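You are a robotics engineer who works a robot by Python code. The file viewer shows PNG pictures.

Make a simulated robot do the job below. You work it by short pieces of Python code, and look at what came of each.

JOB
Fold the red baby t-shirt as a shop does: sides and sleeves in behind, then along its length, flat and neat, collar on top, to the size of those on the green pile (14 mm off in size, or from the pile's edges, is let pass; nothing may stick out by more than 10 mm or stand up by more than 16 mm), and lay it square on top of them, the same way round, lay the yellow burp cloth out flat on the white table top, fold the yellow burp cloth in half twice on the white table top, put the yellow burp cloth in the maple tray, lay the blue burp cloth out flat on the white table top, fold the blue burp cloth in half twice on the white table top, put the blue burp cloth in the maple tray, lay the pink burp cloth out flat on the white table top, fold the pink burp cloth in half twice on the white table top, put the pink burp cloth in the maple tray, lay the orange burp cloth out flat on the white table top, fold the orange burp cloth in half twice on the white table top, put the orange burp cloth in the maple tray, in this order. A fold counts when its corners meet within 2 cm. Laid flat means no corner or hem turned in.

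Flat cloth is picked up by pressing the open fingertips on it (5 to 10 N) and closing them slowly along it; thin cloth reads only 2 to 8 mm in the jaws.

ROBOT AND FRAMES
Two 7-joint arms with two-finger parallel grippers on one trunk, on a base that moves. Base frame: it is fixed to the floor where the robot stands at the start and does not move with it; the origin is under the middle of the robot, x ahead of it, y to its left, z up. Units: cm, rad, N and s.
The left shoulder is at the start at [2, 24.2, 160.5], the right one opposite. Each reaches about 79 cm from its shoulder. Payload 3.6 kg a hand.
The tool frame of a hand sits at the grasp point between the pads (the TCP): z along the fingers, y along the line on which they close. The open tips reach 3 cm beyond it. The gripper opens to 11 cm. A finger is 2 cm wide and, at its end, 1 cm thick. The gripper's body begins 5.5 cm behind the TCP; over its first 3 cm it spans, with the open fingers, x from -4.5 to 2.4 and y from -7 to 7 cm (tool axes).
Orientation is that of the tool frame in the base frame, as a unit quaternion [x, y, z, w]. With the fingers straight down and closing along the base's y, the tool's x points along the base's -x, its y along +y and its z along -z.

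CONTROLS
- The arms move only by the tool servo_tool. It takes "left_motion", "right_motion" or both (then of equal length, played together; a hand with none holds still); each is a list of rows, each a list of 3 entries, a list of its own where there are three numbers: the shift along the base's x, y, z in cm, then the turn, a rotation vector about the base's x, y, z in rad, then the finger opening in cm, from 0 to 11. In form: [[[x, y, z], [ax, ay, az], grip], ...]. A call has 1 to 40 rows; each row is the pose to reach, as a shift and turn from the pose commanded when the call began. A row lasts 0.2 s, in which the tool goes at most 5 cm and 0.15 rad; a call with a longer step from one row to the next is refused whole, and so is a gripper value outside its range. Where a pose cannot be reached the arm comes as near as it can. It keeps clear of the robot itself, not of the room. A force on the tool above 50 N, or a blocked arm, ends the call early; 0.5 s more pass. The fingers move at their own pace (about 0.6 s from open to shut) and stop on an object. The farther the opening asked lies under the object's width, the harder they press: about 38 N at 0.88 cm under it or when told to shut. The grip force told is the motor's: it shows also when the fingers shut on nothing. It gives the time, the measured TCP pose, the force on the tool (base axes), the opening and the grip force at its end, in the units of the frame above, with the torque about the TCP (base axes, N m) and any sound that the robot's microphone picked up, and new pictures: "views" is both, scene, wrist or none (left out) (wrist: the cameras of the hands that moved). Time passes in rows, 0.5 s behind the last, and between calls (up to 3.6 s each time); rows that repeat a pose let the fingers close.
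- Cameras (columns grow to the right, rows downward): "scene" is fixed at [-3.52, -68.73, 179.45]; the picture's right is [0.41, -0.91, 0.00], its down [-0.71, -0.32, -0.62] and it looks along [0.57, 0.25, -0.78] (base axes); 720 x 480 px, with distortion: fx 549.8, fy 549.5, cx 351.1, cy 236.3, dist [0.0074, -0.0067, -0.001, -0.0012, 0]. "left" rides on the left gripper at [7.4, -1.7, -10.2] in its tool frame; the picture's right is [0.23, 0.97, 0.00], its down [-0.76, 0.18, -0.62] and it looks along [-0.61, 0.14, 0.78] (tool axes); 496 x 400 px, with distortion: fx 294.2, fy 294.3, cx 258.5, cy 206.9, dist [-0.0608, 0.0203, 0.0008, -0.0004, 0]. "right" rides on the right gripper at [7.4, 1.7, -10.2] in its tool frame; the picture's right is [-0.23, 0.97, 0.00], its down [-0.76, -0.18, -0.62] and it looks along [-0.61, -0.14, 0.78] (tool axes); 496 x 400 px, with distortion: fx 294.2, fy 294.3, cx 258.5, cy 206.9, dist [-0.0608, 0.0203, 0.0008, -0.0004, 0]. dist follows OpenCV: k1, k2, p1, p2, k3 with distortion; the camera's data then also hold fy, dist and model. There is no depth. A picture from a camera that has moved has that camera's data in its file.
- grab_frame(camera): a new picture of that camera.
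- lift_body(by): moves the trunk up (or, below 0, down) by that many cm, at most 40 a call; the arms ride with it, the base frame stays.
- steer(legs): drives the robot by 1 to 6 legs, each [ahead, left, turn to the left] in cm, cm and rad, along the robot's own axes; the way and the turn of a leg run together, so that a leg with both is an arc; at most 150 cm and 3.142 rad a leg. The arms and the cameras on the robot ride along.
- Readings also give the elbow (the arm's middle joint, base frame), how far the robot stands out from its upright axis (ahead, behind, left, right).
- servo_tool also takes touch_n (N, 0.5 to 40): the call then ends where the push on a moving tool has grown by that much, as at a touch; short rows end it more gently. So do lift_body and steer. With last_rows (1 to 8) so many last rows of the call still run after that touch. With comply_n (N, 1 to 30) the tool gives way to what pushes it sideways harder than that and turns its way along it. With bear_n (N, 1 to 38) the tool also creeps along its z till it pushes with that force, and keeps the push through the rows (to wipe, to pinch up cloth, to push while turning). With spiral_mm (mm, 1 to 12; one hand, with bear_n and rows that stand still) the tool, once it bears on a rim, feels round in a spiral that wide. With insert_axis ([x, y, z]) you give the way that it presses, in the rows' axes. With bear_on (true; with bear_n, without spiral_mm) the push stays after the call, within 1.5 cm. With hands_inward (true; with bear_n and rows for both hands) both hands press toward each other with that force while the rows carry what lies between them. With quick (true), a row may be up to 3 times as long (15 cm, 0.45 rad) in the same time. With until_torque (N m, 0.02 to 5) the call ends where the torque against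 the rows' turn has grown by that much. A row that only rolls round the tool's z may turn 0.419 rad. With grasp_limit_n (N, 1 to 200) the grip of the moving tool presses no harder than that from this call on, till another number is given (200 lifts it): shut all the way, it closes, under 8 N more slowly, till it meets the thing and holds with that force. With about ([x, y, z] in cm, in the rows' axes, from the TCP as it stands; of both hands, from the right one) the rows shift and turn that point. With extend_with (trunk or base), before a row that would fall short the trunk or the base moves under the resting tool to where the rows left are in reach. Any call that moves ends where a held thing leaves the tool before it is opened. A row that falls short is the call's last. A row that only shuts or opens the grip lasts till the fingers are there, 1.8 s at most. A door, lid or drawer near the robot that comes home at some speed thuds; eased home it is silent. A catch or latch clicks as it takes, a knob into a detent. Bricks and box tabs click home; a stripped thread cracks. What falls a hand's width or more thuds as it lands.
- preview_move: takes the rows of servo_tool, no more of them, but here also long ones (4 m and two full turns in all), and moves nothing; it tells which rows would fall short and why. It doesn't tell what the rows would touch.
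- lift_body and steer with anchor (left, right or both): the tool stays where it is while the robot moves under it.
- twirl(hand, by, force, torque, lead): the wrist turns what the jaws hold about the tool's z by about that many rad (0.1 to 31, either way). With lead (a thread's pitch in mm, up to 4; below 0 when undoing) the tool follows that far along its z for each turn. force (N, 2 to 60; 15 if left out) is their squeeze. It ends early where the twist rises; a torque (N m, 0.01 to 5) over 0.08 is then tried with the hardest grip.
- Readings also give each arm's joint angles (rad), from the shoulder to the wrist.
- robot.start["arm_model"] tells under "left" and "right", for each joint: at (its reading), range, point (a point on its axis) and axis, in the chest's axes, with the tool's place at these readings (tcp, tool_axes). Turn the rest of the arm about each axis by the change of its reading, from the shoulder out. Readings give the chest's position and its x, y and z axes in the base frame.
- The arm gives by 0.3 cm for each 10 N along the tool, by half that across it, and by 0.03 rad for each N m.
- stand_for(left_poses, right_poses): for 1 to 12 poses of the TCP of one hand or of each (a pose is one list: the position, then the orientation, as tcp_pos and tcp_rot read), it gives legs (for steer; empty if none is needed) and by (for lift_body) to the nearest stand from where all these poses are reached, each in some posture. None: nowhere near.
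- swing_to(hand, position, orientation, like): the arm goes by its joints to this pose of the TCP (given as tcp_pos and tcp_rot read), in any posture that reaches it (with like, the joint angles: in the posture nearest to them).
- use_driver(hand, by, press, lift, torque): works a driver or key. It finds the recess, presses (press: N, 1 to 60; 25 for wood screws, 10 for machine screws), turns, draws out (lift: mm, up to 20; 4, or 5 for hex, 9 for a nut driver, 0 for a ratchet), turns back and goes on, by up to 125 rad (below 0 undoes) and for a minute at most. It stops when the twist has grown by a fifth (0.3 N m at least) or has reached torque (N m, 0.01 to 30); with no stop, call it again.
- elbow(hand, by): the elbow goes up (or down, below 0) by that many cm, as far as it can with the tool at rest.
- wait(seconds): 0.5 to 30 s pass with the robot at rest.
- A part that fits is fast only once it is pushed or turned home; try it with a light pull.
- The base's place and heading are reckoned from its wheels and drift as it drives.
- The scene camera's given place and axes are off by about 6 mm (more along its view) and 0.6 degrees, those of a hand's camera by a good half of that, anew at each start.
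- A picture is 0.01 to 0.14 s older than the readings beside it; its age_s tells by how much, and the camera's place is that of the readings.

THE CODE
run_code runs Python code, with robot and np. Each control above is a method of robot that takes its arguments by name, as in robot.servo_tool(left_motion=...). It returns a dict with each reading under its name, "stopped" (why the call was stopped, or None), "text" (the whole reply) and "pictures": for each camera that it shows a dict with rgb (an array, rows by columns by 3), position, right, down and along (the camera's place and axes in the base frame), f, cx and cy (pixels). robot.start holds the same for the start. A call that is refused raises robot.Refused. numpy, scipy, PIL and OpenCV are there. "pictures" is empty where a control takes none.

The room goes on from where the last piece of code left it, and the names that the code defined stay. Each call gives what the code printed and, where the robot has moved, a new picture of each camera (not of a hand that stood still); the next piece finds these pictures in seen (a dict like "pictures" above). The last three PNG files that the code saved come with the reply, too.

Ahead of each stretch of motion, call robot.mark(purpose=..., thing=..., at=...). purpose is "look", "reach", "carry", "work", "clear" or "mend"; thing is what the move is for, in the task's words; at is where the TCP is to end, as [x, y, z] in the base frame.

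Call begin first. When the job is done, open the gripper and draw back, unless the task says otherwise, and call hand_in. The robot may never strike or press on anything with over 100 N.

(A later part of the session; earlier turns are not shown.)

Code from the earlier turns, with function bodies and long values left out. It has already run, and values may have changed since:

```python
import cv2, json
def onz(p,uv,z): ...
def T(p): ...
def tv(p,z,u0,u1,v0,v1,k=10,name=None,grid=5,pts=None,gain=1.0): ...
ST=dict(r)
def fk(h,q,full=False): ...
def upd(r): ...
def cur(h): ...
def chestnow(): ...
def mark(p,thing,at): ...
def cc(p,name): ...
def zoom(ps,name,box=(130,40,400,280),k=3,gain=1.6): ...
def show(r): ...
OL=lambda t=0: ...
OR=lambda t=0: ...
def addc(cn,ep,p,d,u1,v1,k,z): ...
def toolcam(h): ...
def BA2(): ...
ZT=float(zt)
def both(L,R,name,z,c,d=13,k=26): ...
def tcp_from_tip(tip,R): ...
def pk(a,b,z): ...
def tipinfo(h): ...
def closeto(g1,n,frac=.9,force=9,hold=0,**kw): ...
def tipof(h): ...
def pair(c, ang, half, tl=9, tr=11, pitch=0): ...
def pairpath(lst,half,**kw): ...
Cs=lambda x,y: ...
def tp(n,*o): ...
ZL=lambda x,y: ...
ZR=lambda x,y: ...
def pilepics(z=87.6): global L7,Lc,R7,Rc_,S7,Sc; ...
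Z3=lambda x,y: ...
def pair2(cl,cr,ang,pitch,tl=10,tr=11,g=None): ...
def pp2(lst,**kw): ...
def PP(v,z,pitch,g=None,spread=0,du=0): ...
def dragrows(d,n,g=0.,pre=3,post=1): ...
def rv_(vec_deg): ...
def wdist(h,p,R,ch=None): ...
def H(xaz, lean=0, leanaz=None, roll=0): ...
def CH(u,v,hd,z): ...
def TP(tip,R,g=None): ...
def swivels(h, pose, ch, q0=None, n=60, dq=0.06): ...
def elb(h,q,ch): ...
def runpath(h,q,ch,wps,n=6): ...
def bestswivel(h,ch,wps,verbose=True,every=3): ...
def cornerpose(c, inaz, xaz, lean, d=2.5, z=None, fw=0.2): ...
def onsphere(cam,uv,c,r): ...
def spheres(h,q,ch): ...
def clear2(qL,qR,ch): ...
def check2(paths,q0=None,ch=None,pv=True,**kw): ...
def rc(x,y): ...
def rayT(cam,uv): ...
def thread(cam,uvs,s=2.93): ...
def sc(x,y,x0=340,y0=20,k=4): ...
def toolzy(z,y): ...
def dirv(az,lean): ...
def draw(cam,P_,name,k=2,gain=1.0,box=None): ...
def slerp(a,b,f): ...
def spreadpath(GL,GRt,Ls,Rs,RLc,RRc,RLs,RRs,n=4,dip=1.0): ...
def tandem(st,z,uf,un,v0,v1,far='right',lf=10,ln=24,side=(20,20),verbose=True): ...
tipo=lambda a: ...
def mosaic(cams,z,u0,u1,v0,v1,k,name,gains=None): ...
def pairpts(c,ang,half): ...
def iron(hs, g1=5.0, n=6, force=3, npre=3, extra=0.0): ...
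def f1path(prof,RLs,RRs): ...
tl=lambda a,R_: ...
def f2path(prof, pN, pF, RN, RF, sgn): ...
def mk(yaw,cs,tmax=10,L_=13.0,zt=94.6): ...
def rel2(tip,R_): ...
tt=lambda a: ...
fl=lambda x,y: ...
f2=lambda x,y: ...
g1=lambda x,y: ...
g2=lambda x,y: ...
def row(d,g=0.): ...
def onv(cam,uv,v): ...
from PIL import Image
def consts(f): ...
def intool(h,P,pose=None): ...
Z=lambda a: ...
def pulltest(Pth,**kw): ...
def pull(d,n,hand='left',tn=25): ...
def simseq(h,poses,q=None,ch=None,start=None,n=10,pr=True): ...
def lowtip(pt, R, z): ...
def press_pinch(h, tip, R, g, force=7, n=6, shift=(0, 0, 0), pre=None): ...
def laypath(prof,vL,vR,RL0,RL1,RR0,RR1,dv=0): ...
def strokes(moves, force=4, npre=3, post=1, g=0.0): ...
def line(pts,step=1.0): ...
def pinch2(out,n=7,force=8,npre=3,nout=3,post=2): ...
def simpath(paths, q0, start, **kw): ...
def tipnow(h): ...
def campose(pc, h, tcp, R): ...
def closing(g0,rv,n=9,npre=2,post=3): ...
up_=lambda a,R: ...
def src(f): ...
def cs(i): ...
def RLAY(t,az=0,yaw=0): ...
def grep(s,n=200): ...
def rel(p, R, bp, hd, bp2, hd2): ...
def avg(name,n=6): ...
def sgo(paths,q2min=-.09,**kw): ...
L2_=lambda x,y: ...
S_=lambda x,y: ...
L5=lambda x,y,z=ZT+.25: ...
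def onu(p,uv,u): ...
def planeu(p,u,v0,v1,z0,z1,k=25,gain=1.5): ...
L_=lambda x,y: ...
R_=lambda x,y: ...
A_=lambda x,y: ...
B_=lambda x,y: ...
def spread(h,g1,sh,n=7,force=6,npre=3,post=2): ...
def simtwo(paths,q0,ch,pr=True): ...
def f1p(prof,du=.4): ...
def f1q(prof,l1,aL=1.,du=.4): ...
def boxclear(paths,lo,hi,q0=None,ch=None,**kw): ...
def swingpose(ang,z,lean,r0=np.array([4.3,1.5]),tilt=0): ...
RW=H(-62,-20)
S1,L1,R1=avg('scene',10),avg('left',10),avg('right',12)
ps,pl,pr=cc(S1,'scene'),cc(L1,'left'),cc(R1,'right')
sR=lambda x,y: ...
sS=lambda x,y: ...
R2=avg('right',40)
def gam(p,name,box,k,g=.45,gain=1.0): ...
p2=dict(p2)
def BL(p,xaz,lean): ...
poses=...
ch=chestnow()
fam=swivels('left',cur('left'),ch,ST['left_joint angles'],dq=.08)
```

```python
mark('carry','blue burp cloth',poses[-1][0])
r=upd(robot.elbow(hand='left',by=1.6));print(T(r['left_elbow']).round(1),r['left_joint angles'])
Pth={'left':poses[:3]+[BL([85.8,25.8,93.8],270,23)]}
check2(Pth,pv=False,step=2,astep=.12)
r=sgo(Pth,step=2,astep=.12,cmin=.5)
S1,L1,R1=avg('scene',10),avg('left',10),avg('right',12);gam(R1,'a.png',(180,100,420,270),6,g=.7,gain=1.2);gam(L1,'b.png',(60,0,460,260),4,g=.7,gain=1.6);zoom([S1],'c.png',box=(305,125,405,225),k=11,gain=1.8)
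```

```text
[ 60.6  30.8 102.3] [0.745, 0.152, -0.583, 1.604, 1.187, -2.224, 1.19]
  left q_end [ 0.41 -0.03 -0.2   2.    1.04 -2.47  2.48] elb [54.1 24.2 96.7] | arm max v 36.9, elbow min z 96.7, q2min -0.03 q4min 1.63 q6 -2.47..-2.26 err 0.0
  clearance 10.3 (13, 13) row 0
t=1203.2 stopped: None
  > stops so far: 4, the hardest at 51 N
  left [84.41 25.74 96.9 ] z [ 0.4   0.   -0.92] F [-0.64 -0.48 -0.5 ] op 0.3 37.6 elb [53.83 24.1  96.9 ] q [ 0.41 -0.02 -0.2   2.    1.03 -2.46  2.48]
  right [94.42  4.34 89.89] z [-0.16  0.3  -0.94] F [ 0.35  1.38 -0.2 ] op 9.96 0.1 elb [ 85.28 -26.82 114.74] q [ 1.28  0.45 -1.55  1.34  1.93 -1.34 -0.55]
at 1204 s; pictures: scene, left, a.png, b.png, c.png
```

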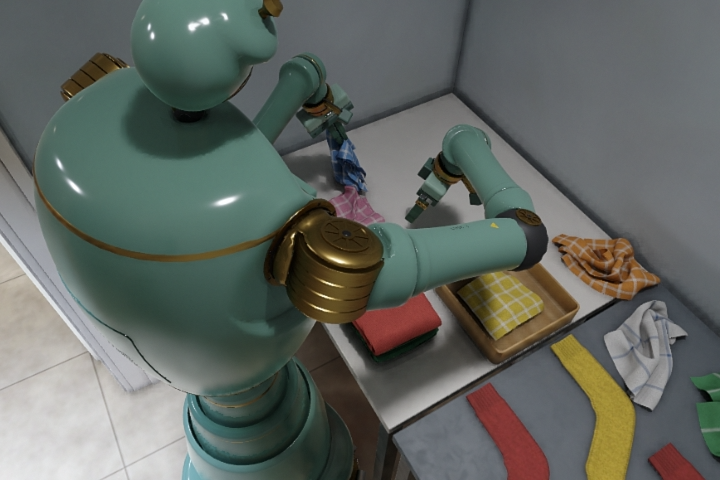

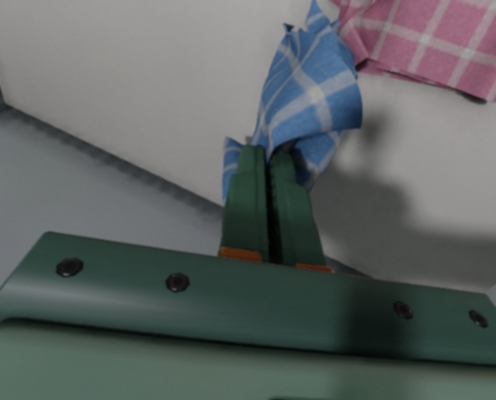

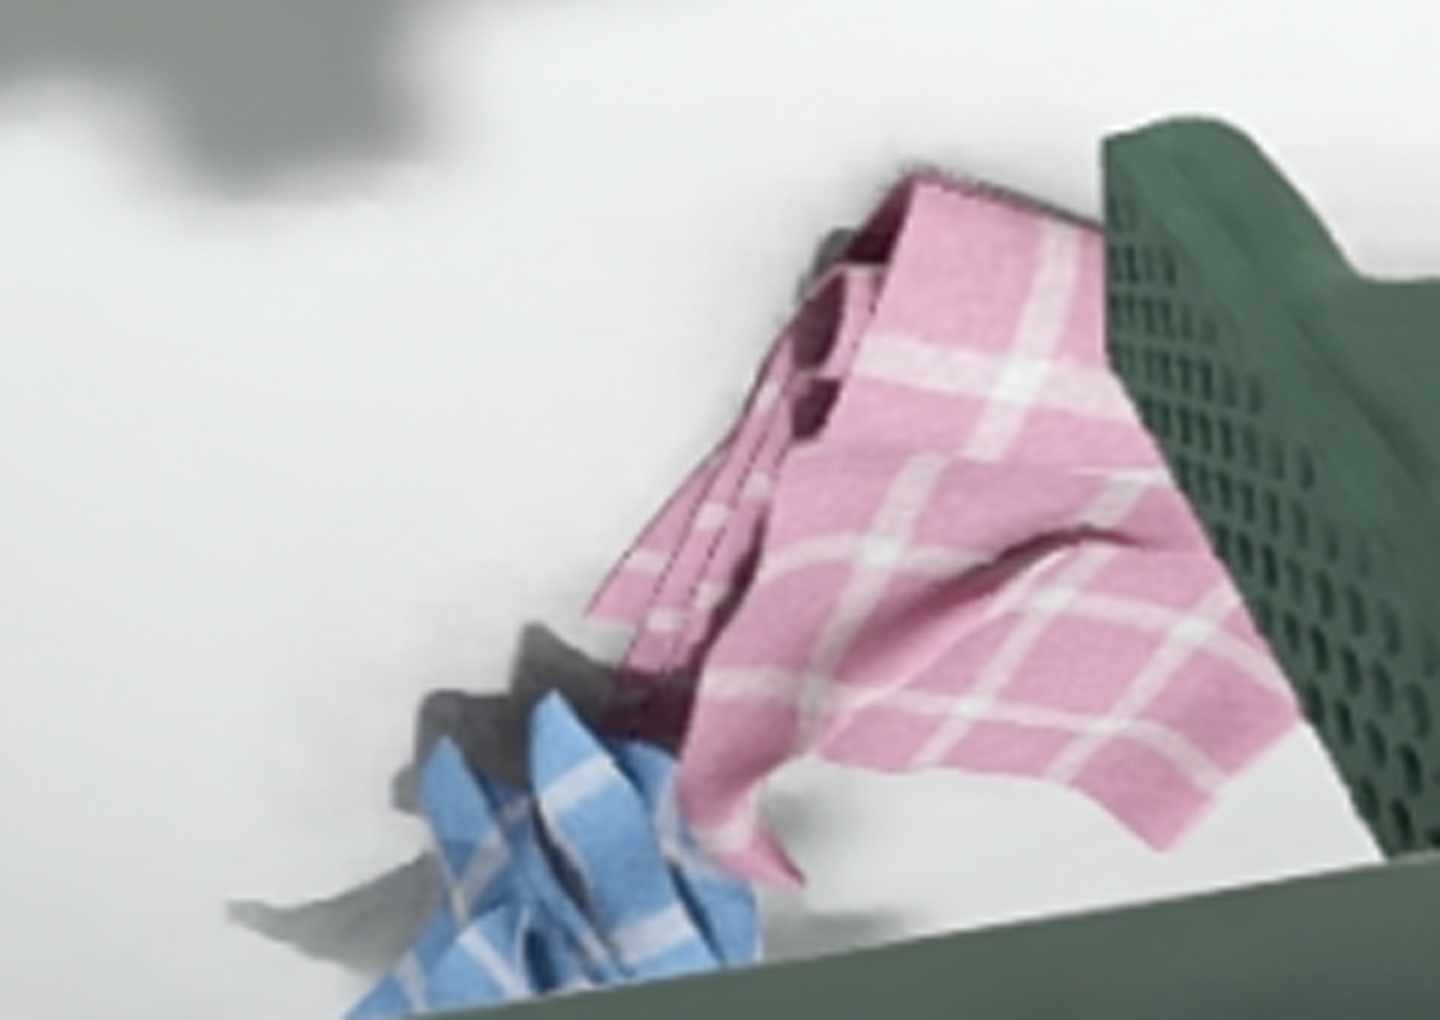

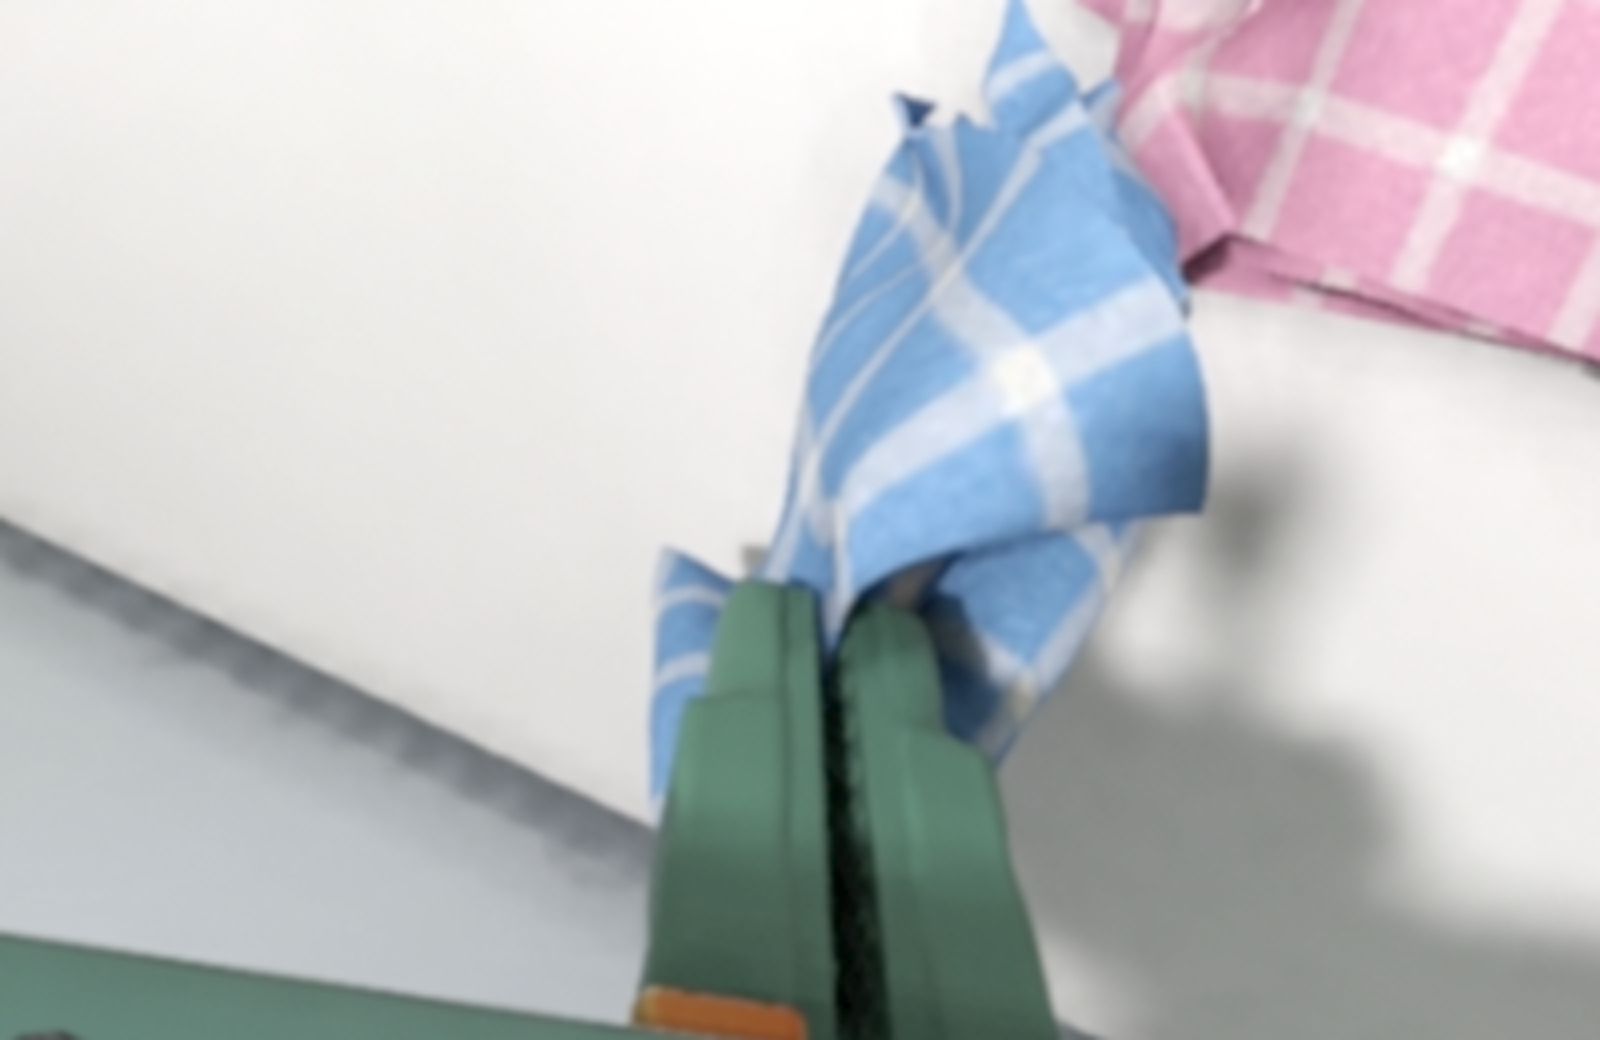

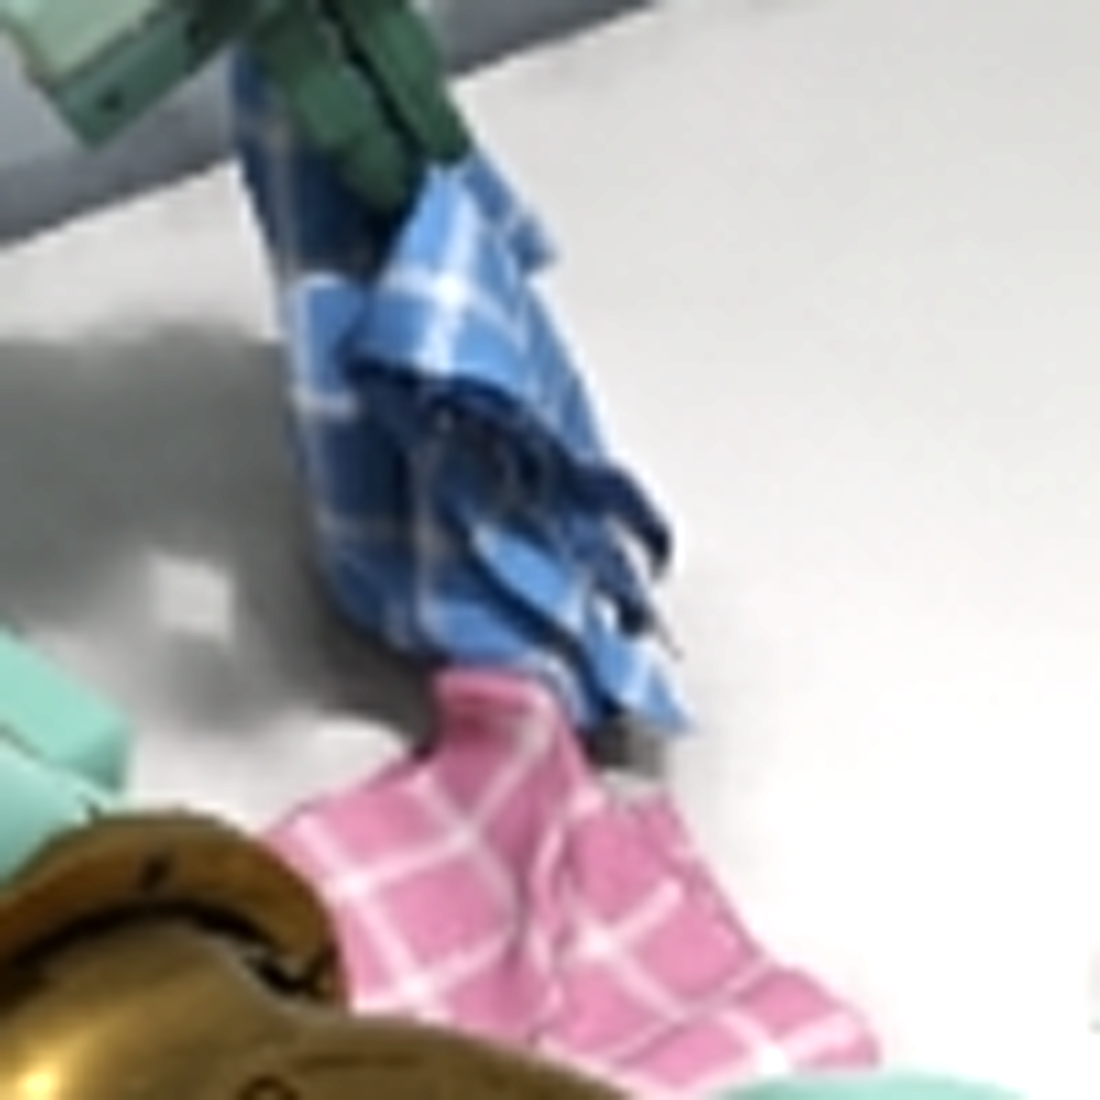

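```python
ps,pl,pr=cc(S1,'scene'),cc(L1,'left'),cc(R1,'right')
sR=lambda x,y:(180+x/6,100+y/6);sS=lambda x,y:(305+x/11,125+y/11);sL=lambda x,y:(60+x/4,y/4)
tp('pink tip',(pr,sR(805,885)),(pl,sL(1232,235)),(ps,sS(437,680)))
tp('pink stripe end on far hem',(pr,sR(700,835)),(pl,sL(1122,140)))
tp('blue 3rd corner',(pr,sR(555,690)),(pl,sL(1018,-5)),(ps,sS(692,732)))
tp('blue 2nd corner',(pr,sR(443,736)),(pl,sL(893,93)))
tp('blue top corner',(pr,sR(512,903)),(pl,sL(965,115)))
tp('blue bottom corner',(pr,sR(615,742)),(pl,sL(1117,82)))
for n,uv,z in[('outer R',sR(585,613),80.15),('inner R hem',sR(622,672),80.5),('inner R hem2',sR(600,735),80.5),('inner L hem',sR(668,668),80.9)]: print(n,T(onz(pr,uv,z)).round(1))
for n,uv,z in[('inner R left hem',sL(1195,290),80.5),('inner R left hem',sL(1600,365),80.5),('inner L left hem',sL(1330,285),80.9)]: print(n,T(onz(pl,uv,z)).round(1))
R2=avg('right',30);gam(R2,'a.png',(245,190,330,265),16,g=.6,gain=1.2);gam(avg('left',30),'b.png',(290,0,390,85),13,g=.6,gain=1.5)
```

```text
pink tip [83.12 20.62 84.05] [0.09, 0.04, 0.09]
pink stripe end on far hem [85.5  19.77 83.68] [0.0, 0.0]
blue 3rd corner [88.33 18.27 81.84] [0.12, 0.11, 0.18]
blue 2nd corner [90.05 20.19 81.96] [0.2, 0.2]
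blue top corner [88.43 20.24 84.71] [0.42, 0.42]
blue bottom corner [86.57 19.25 82.07] [0.47, 0.47]
outer R [87.6 18.5 80.2]
inner R hem [86.5 19.8 80.5]
inner R hem2 [86.2 22.  80.5]
inner L hem [86.  18.9 80.9]
inner R left hem [83.5 22.1 80.5]
inner R left hem [76.  21.  80.5]
inner L left hem [81.2 21.2 80.9]
at 1204 s; pictures: a.png, b.png
```

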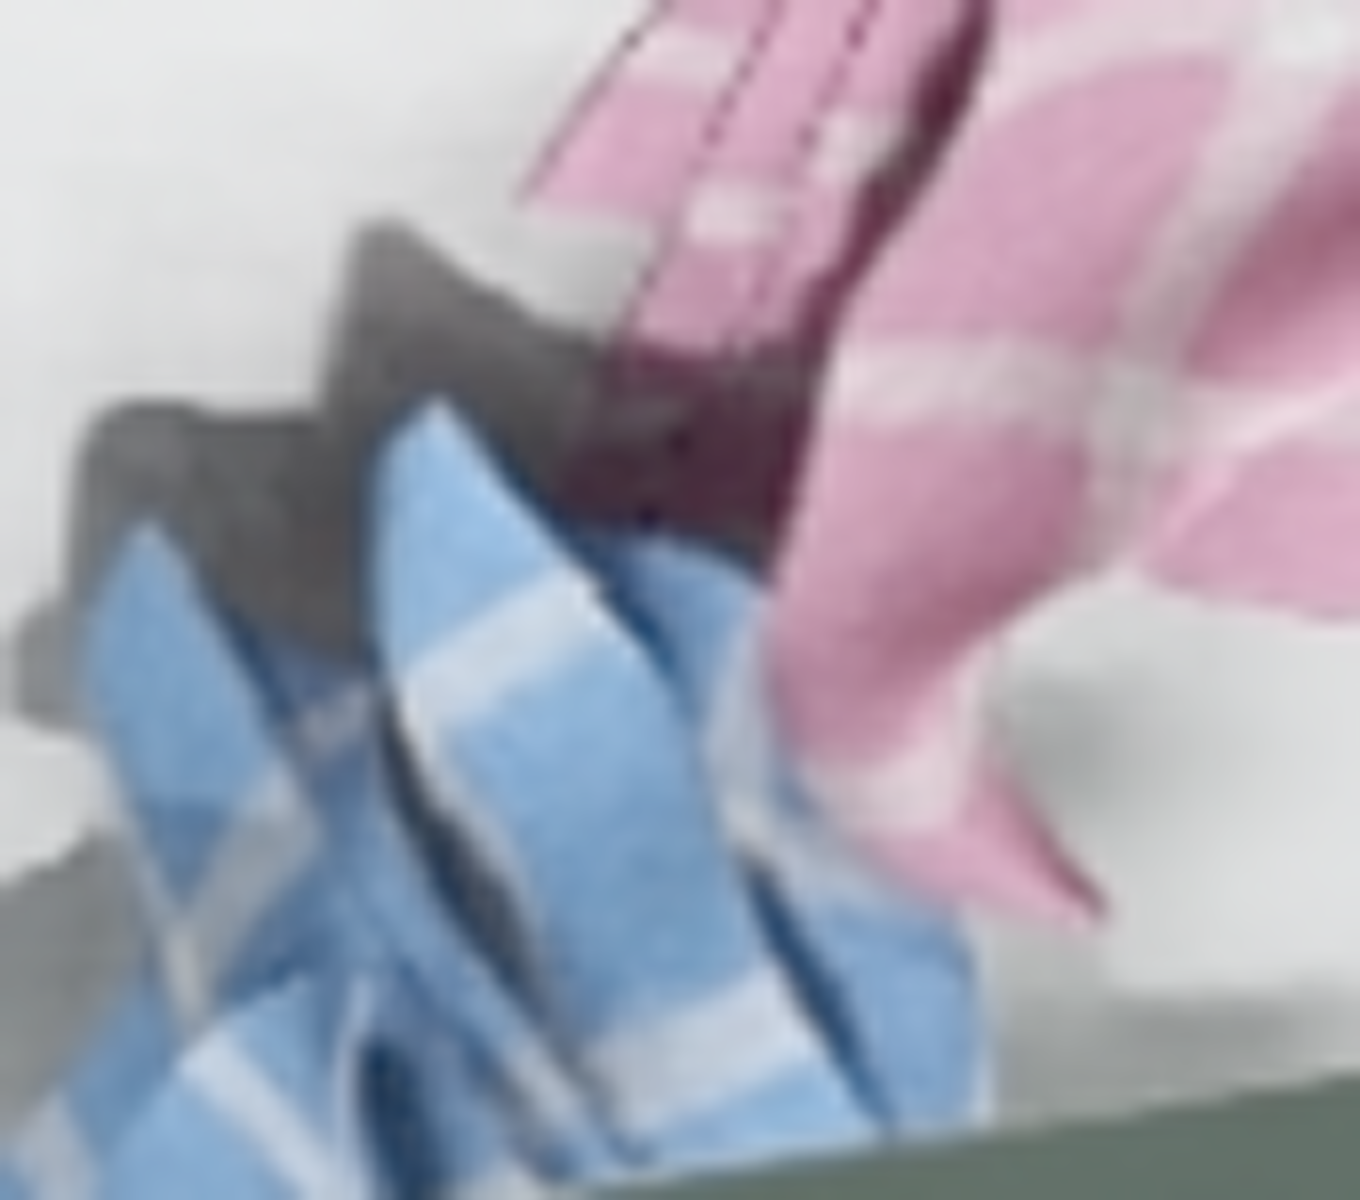

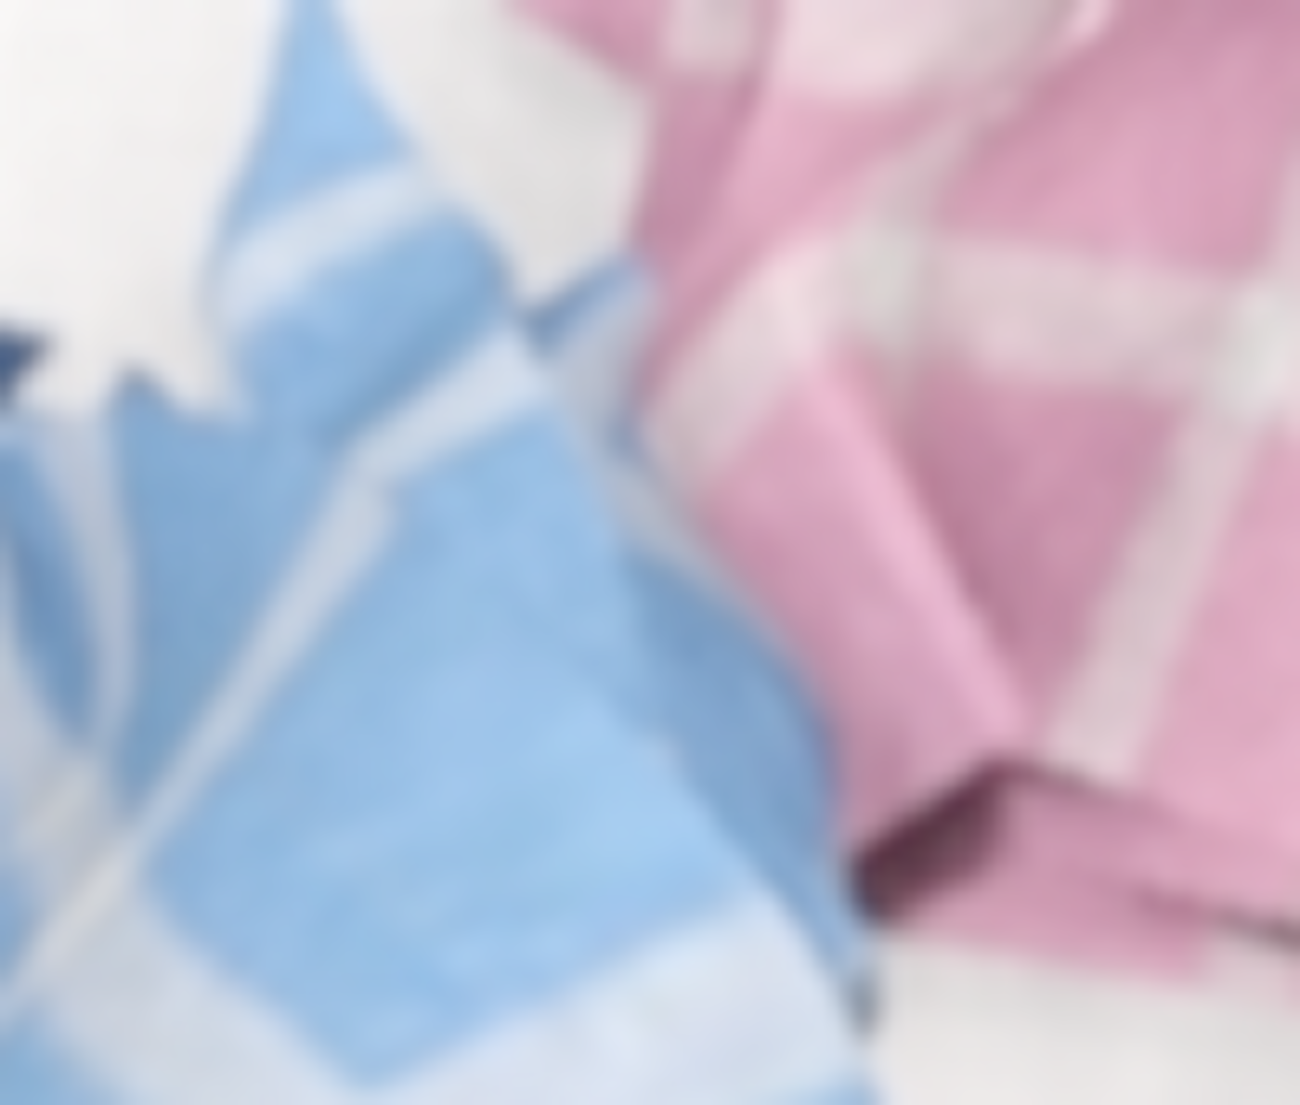

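```python
RI=H(-3,-3)
Pth={'right':[TP([91.5,7,86],slerp(cur('right')[1],RI,.6),6),TP([88.0,10.2,83.8],RI,3.2)]}
check2(Pth,pv=False,step=2.5)
simtwo({'right':[TP([87.5,10.3,80.7],RI,3)],'left':[cur('left')]},{'right':simseq('right',Pth['right'],pr=False)[-1],'left':ST['left_joint angles']},chestnow());
```

```text
right q_end [ 1.29  0.14 -1.67  1.27  1.77 -1.59 -1.14] elb [ 84.1 -17.3 113.6] | arm max v 17.8, elbow min z 113.6, q2min 0.14 q4min 1.27 q6 -1.59..-1.36 err 0.0
  clearance 3.3 (24, 11) row 10
   l [84.4 25.7 96.9] q [ 0.41 -0.03 -0.2   2.02  1.04 -2.48  2.48] elb [54. 24. 97.] maxv 30.6 marg 0.37 q4min 2.01 err 0.0
   r [87.7 10.3 83.7] q [ 1.23  0.11 -1.68  1.2   1.71 -1.53 -1.19] elb [ 83. -17. 112.] maxv 17.9 marg 0.51 q4min 1.20 err 0.0
   clear [np.float64(4.1)]
at 1204 s; pictures: none, as the robot has not moved
```

```python
mark('mend','pink burp cloth',[87.6,10.3,83.7])
pr_prev=cc(R2,'right')
r=sgo(Pth,step=2.5,cmin=1)
R3=avg('right',16);gam(R3,'a.png',(60,40,400,260),5,g=.7,gain=1.3)
tv(cc(R3,'right'),ZT+.8,80,92,4,24,70,'b.png',grid=1,gain=1.5);
```

```text
t=1206.9 stopped: None
  > stops so far: 4, the hardest at 51 N
  left [84.43 25.71 96.87] z [ 0.4  -0.   -0.92] F [ 0.22 -0.46 -1.  ] op 0.3 37.5 elb [53.58 23.97 96.92] q [ 0.41 -0.03 -0.2   2.01  1.04 -2.47  2.48]
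  right [88.26 10.13 86.64] z [-0.05 -0.   -1.  ] F [-0.3 -0.1  1.1] op 3.22 0.1 elb [ 83.46 -17.12 113.77] q [ 1.29  0.13 -1.67  1.26  1.78 -1.58 -1.15]
at 1207 s; pictures: scene, right, a.png, b.png
```

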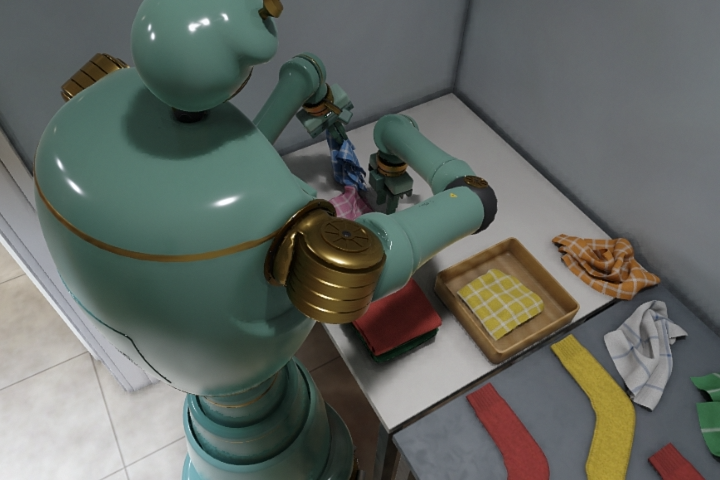

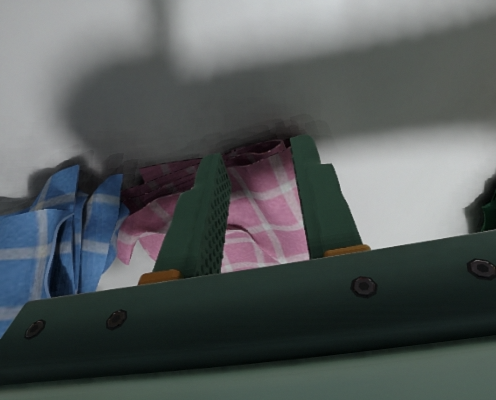

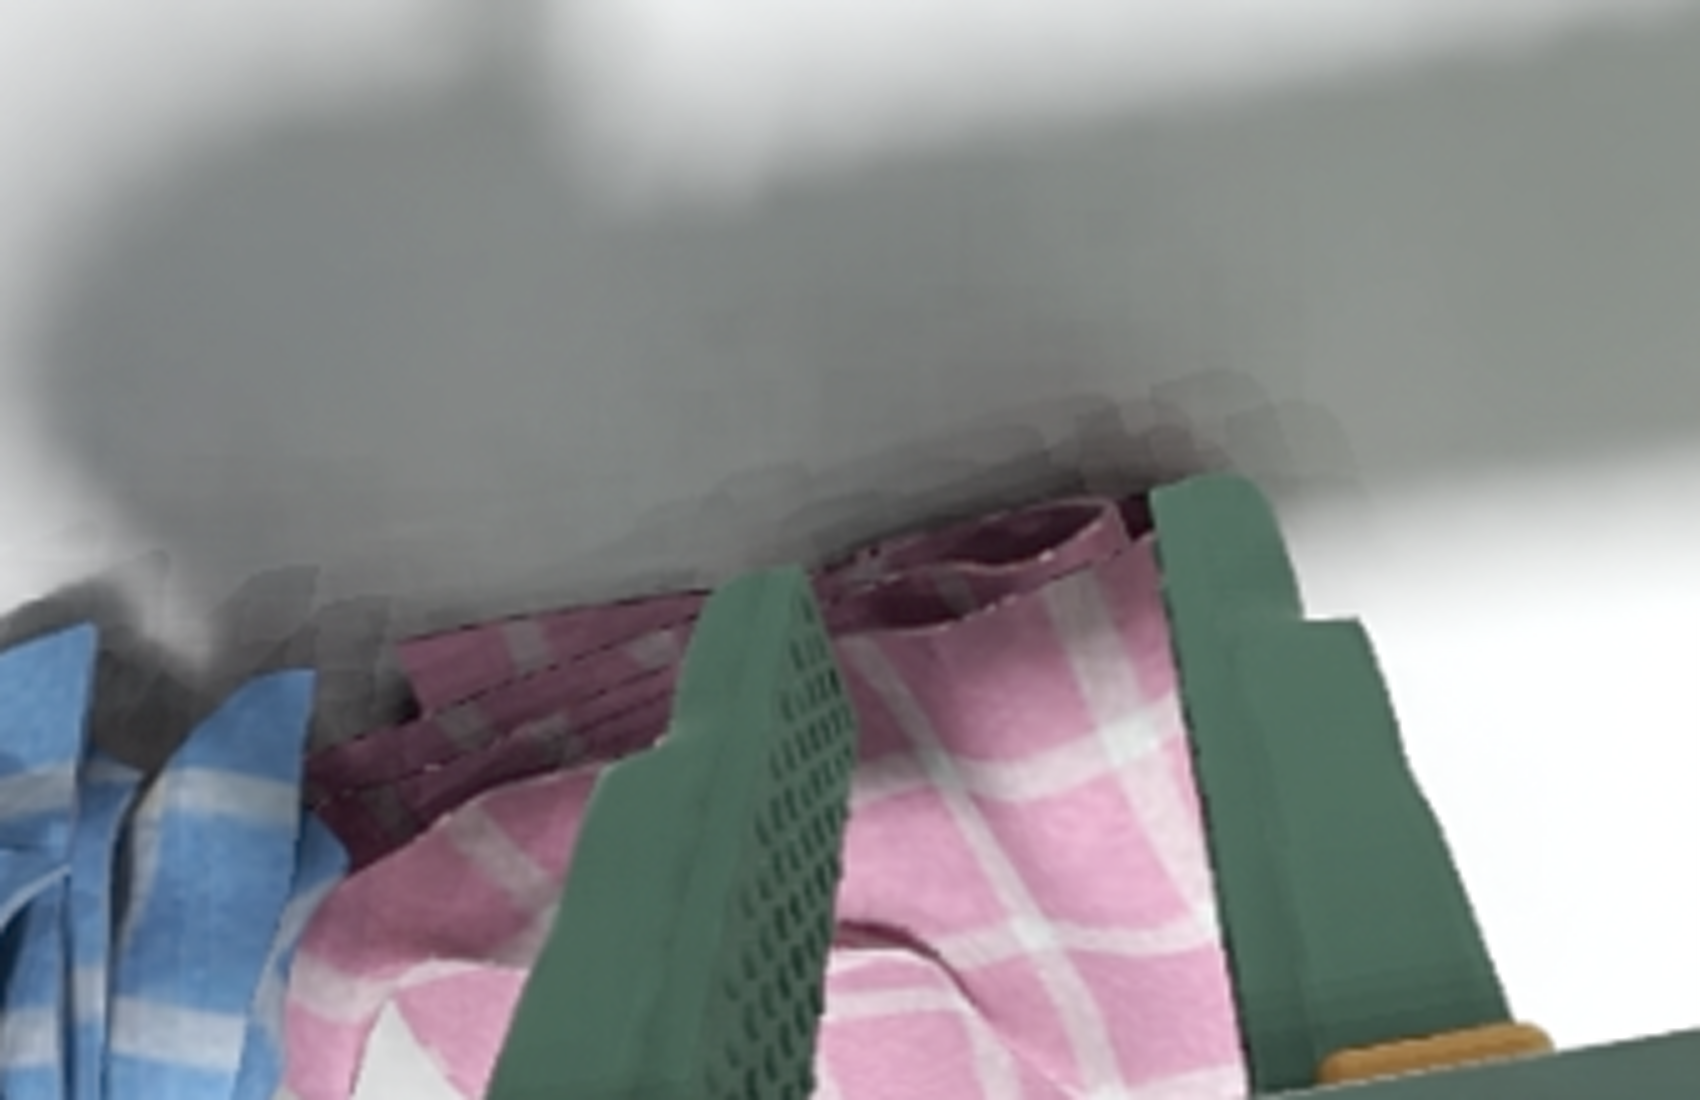

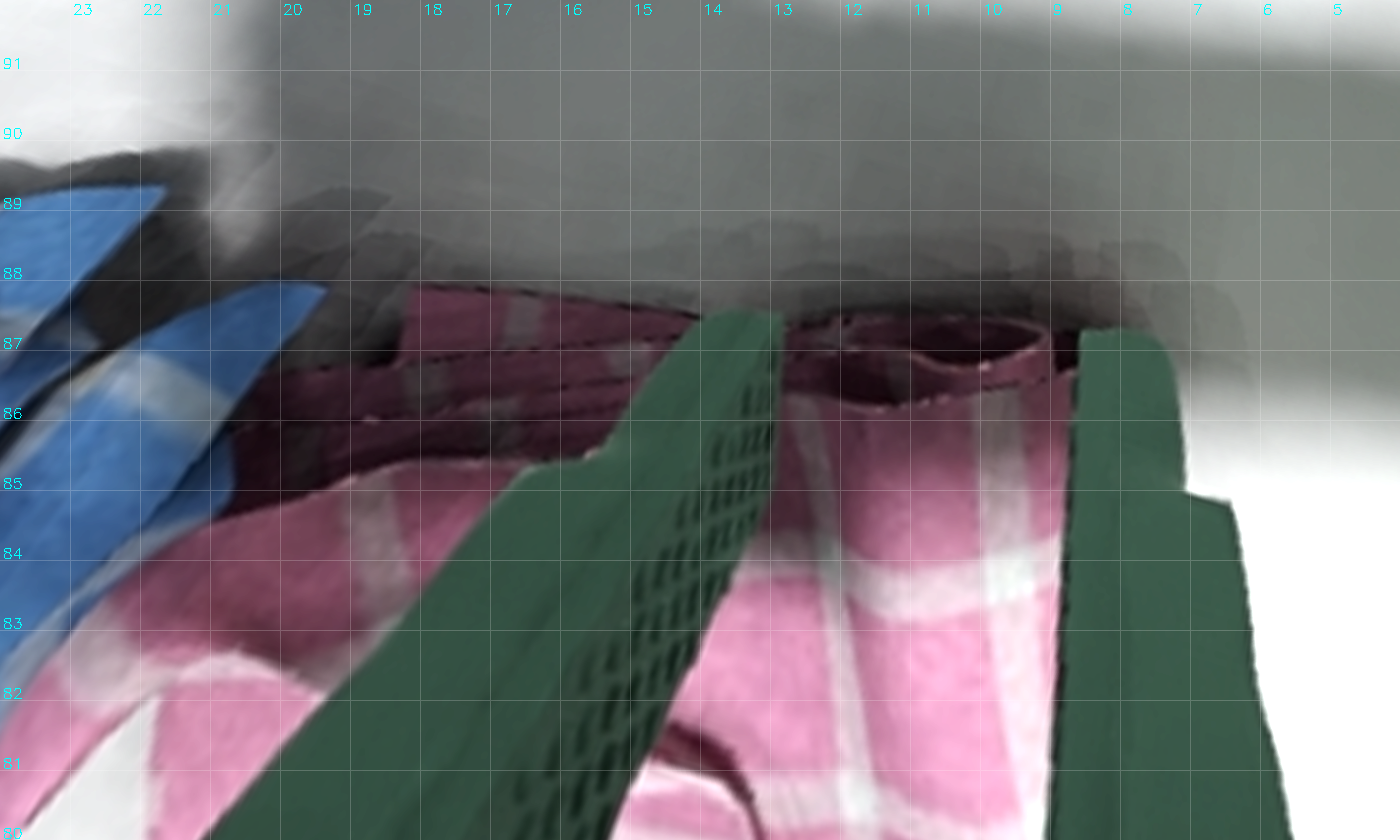

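```python
pl_=[BL([85.6,25.7,94.1],270,23),BL([89,24.8,94],235,21),BL([92,22.3,93.7],200,19),BL([92.8,19.6,93.2],176,17)]
lay=[BL([93.4,21,91.2],175,16),BL([94.1,23.6,88],174,15),BL([94.7,25.9,84.5],174,13),BL([95.0,27.1,81.8],174,12)]
pr_=[TP([91,6.5,86.5],slerp(cur('right')[1],RW,.4),6),TP([94,3,87],RW,10),TP([94,3,87],RW,10),TP([94,3,87],RW,10)]
Pth={'left':pl_,'right':pr_};q=check2(Pth,pv=False,step=2.2,astep=.12)
simseq('left',lay,q=q['left']);
```

```text
left q_end [ 0.79  0.12 -0.66  1.59  1.22 -2.24  1.15] elb [ 61.9  30.1 103. ] | arm max v 36.3, elbow min z 96.7, q2min -0.04 q4min 1.59 q6 -2.49..-2.24 err 0.0
  right q_end [ 1.28  0.51 -1.55  1.39  1.93 -1.33 -0.57] elb [ 85.1 -28.8 114.8] | arm max v 17.3, elbow min z 113.8, q2min 0.16 q4min 1.27 q6 -1.58..-1.33 err 0.0
  clearance 4.3 (24, 11) row 0
   l [92.6 21.  94.1] q [ 0.79  0.14 -0.66  1.52  1.18 -2.14  1.04] elb [ 62.  31. 103.] maxv 36.7 marg 0.52 q4min 1.52 err 0.0
   l [93.3 23.6 90.9] q [ 0.79  0.17 -0.67  1.41  1.12 -1.99  0.88] elb [ 61.  32. 103.] maxv 37.7 marg 0.55 q4min 1.41 err 0.0
   l [94.  25.9 87.4] q [ 0.8   0.18 -0.67  1.25  1.07 -1.85  0.74] elb [ 62.  32. 103.] maxv 38.0 marg 0.58 q4min 1.25 err 0.0
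   l [94.4 27.1 84.7] q [ 0.82  0.17 -0.69  1.13  1.03 -1.73  0.64] elb [ 62.  32. 104.] maxv 38.0 marg 0.58 q4min 1.13 err 0.0
at 1207 s; pictures: none, as the robot has not moved
```

```python
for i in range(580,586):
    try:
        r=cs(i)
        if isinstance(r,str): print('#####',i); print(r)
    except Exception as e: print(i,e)
S1,L1,R1=avg('scene',10),avg('left',10),avg('right',12)
gam(R1,'a.png',(0,0,496,400),2.5,g=.7,gain=1.2);gam(L1,'b.png',(0,0,496,400),2.5,g=.7,gain=1.5);zoom([S1],'c.png',box=(260,90,520,290),k=5,gain=1.6)
```

```text
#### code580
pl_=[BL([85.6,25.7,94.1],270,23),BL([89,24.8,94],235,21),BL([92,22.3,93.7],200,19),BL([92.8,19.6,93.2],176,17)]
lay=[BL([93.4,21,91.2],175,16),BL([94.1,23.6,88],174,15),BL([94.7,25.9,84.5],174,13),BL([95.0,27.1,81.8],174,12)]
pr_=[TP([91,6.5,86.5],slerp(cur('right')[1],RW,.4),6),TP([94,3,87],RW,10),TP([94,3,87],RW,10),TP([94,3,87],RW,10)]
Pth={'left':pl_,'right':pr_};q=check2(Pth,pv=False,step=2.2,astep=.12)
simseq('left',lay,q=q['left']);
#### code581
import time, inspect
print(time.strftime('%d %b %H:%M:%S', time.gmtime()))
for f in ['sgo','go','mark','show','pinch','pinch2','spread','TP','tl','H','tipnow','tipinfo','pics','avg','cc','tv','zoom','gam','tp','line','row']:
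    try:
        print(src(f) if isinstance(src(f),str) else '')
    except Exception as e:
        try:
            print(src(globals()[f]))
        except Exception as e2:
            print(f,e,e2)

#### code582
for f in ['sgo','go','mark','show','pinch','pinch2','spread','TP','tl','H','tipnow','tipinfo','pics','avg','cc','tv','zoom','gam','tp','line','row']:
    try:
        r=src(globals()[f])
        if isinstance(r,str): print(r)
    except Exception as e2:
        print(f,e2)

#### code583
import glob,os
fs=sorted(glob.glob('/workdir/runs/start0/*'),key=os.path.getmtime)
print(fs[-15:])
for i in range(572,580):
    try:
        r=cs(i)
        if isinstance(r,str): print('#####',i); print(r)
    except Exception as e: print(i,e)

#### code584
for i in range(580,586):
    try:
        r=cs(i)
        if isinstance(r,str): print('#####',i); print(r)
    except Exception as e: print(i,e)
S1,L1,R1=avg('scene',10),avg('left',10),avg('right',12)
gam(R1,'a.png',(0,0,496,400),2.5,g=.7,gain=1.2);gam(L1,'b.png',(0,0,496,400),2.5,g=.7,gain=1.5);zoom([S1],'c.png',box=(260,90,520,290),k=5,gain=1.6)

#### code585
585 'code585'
at 1207 s; pictures: a.png, b.png, c.png
```

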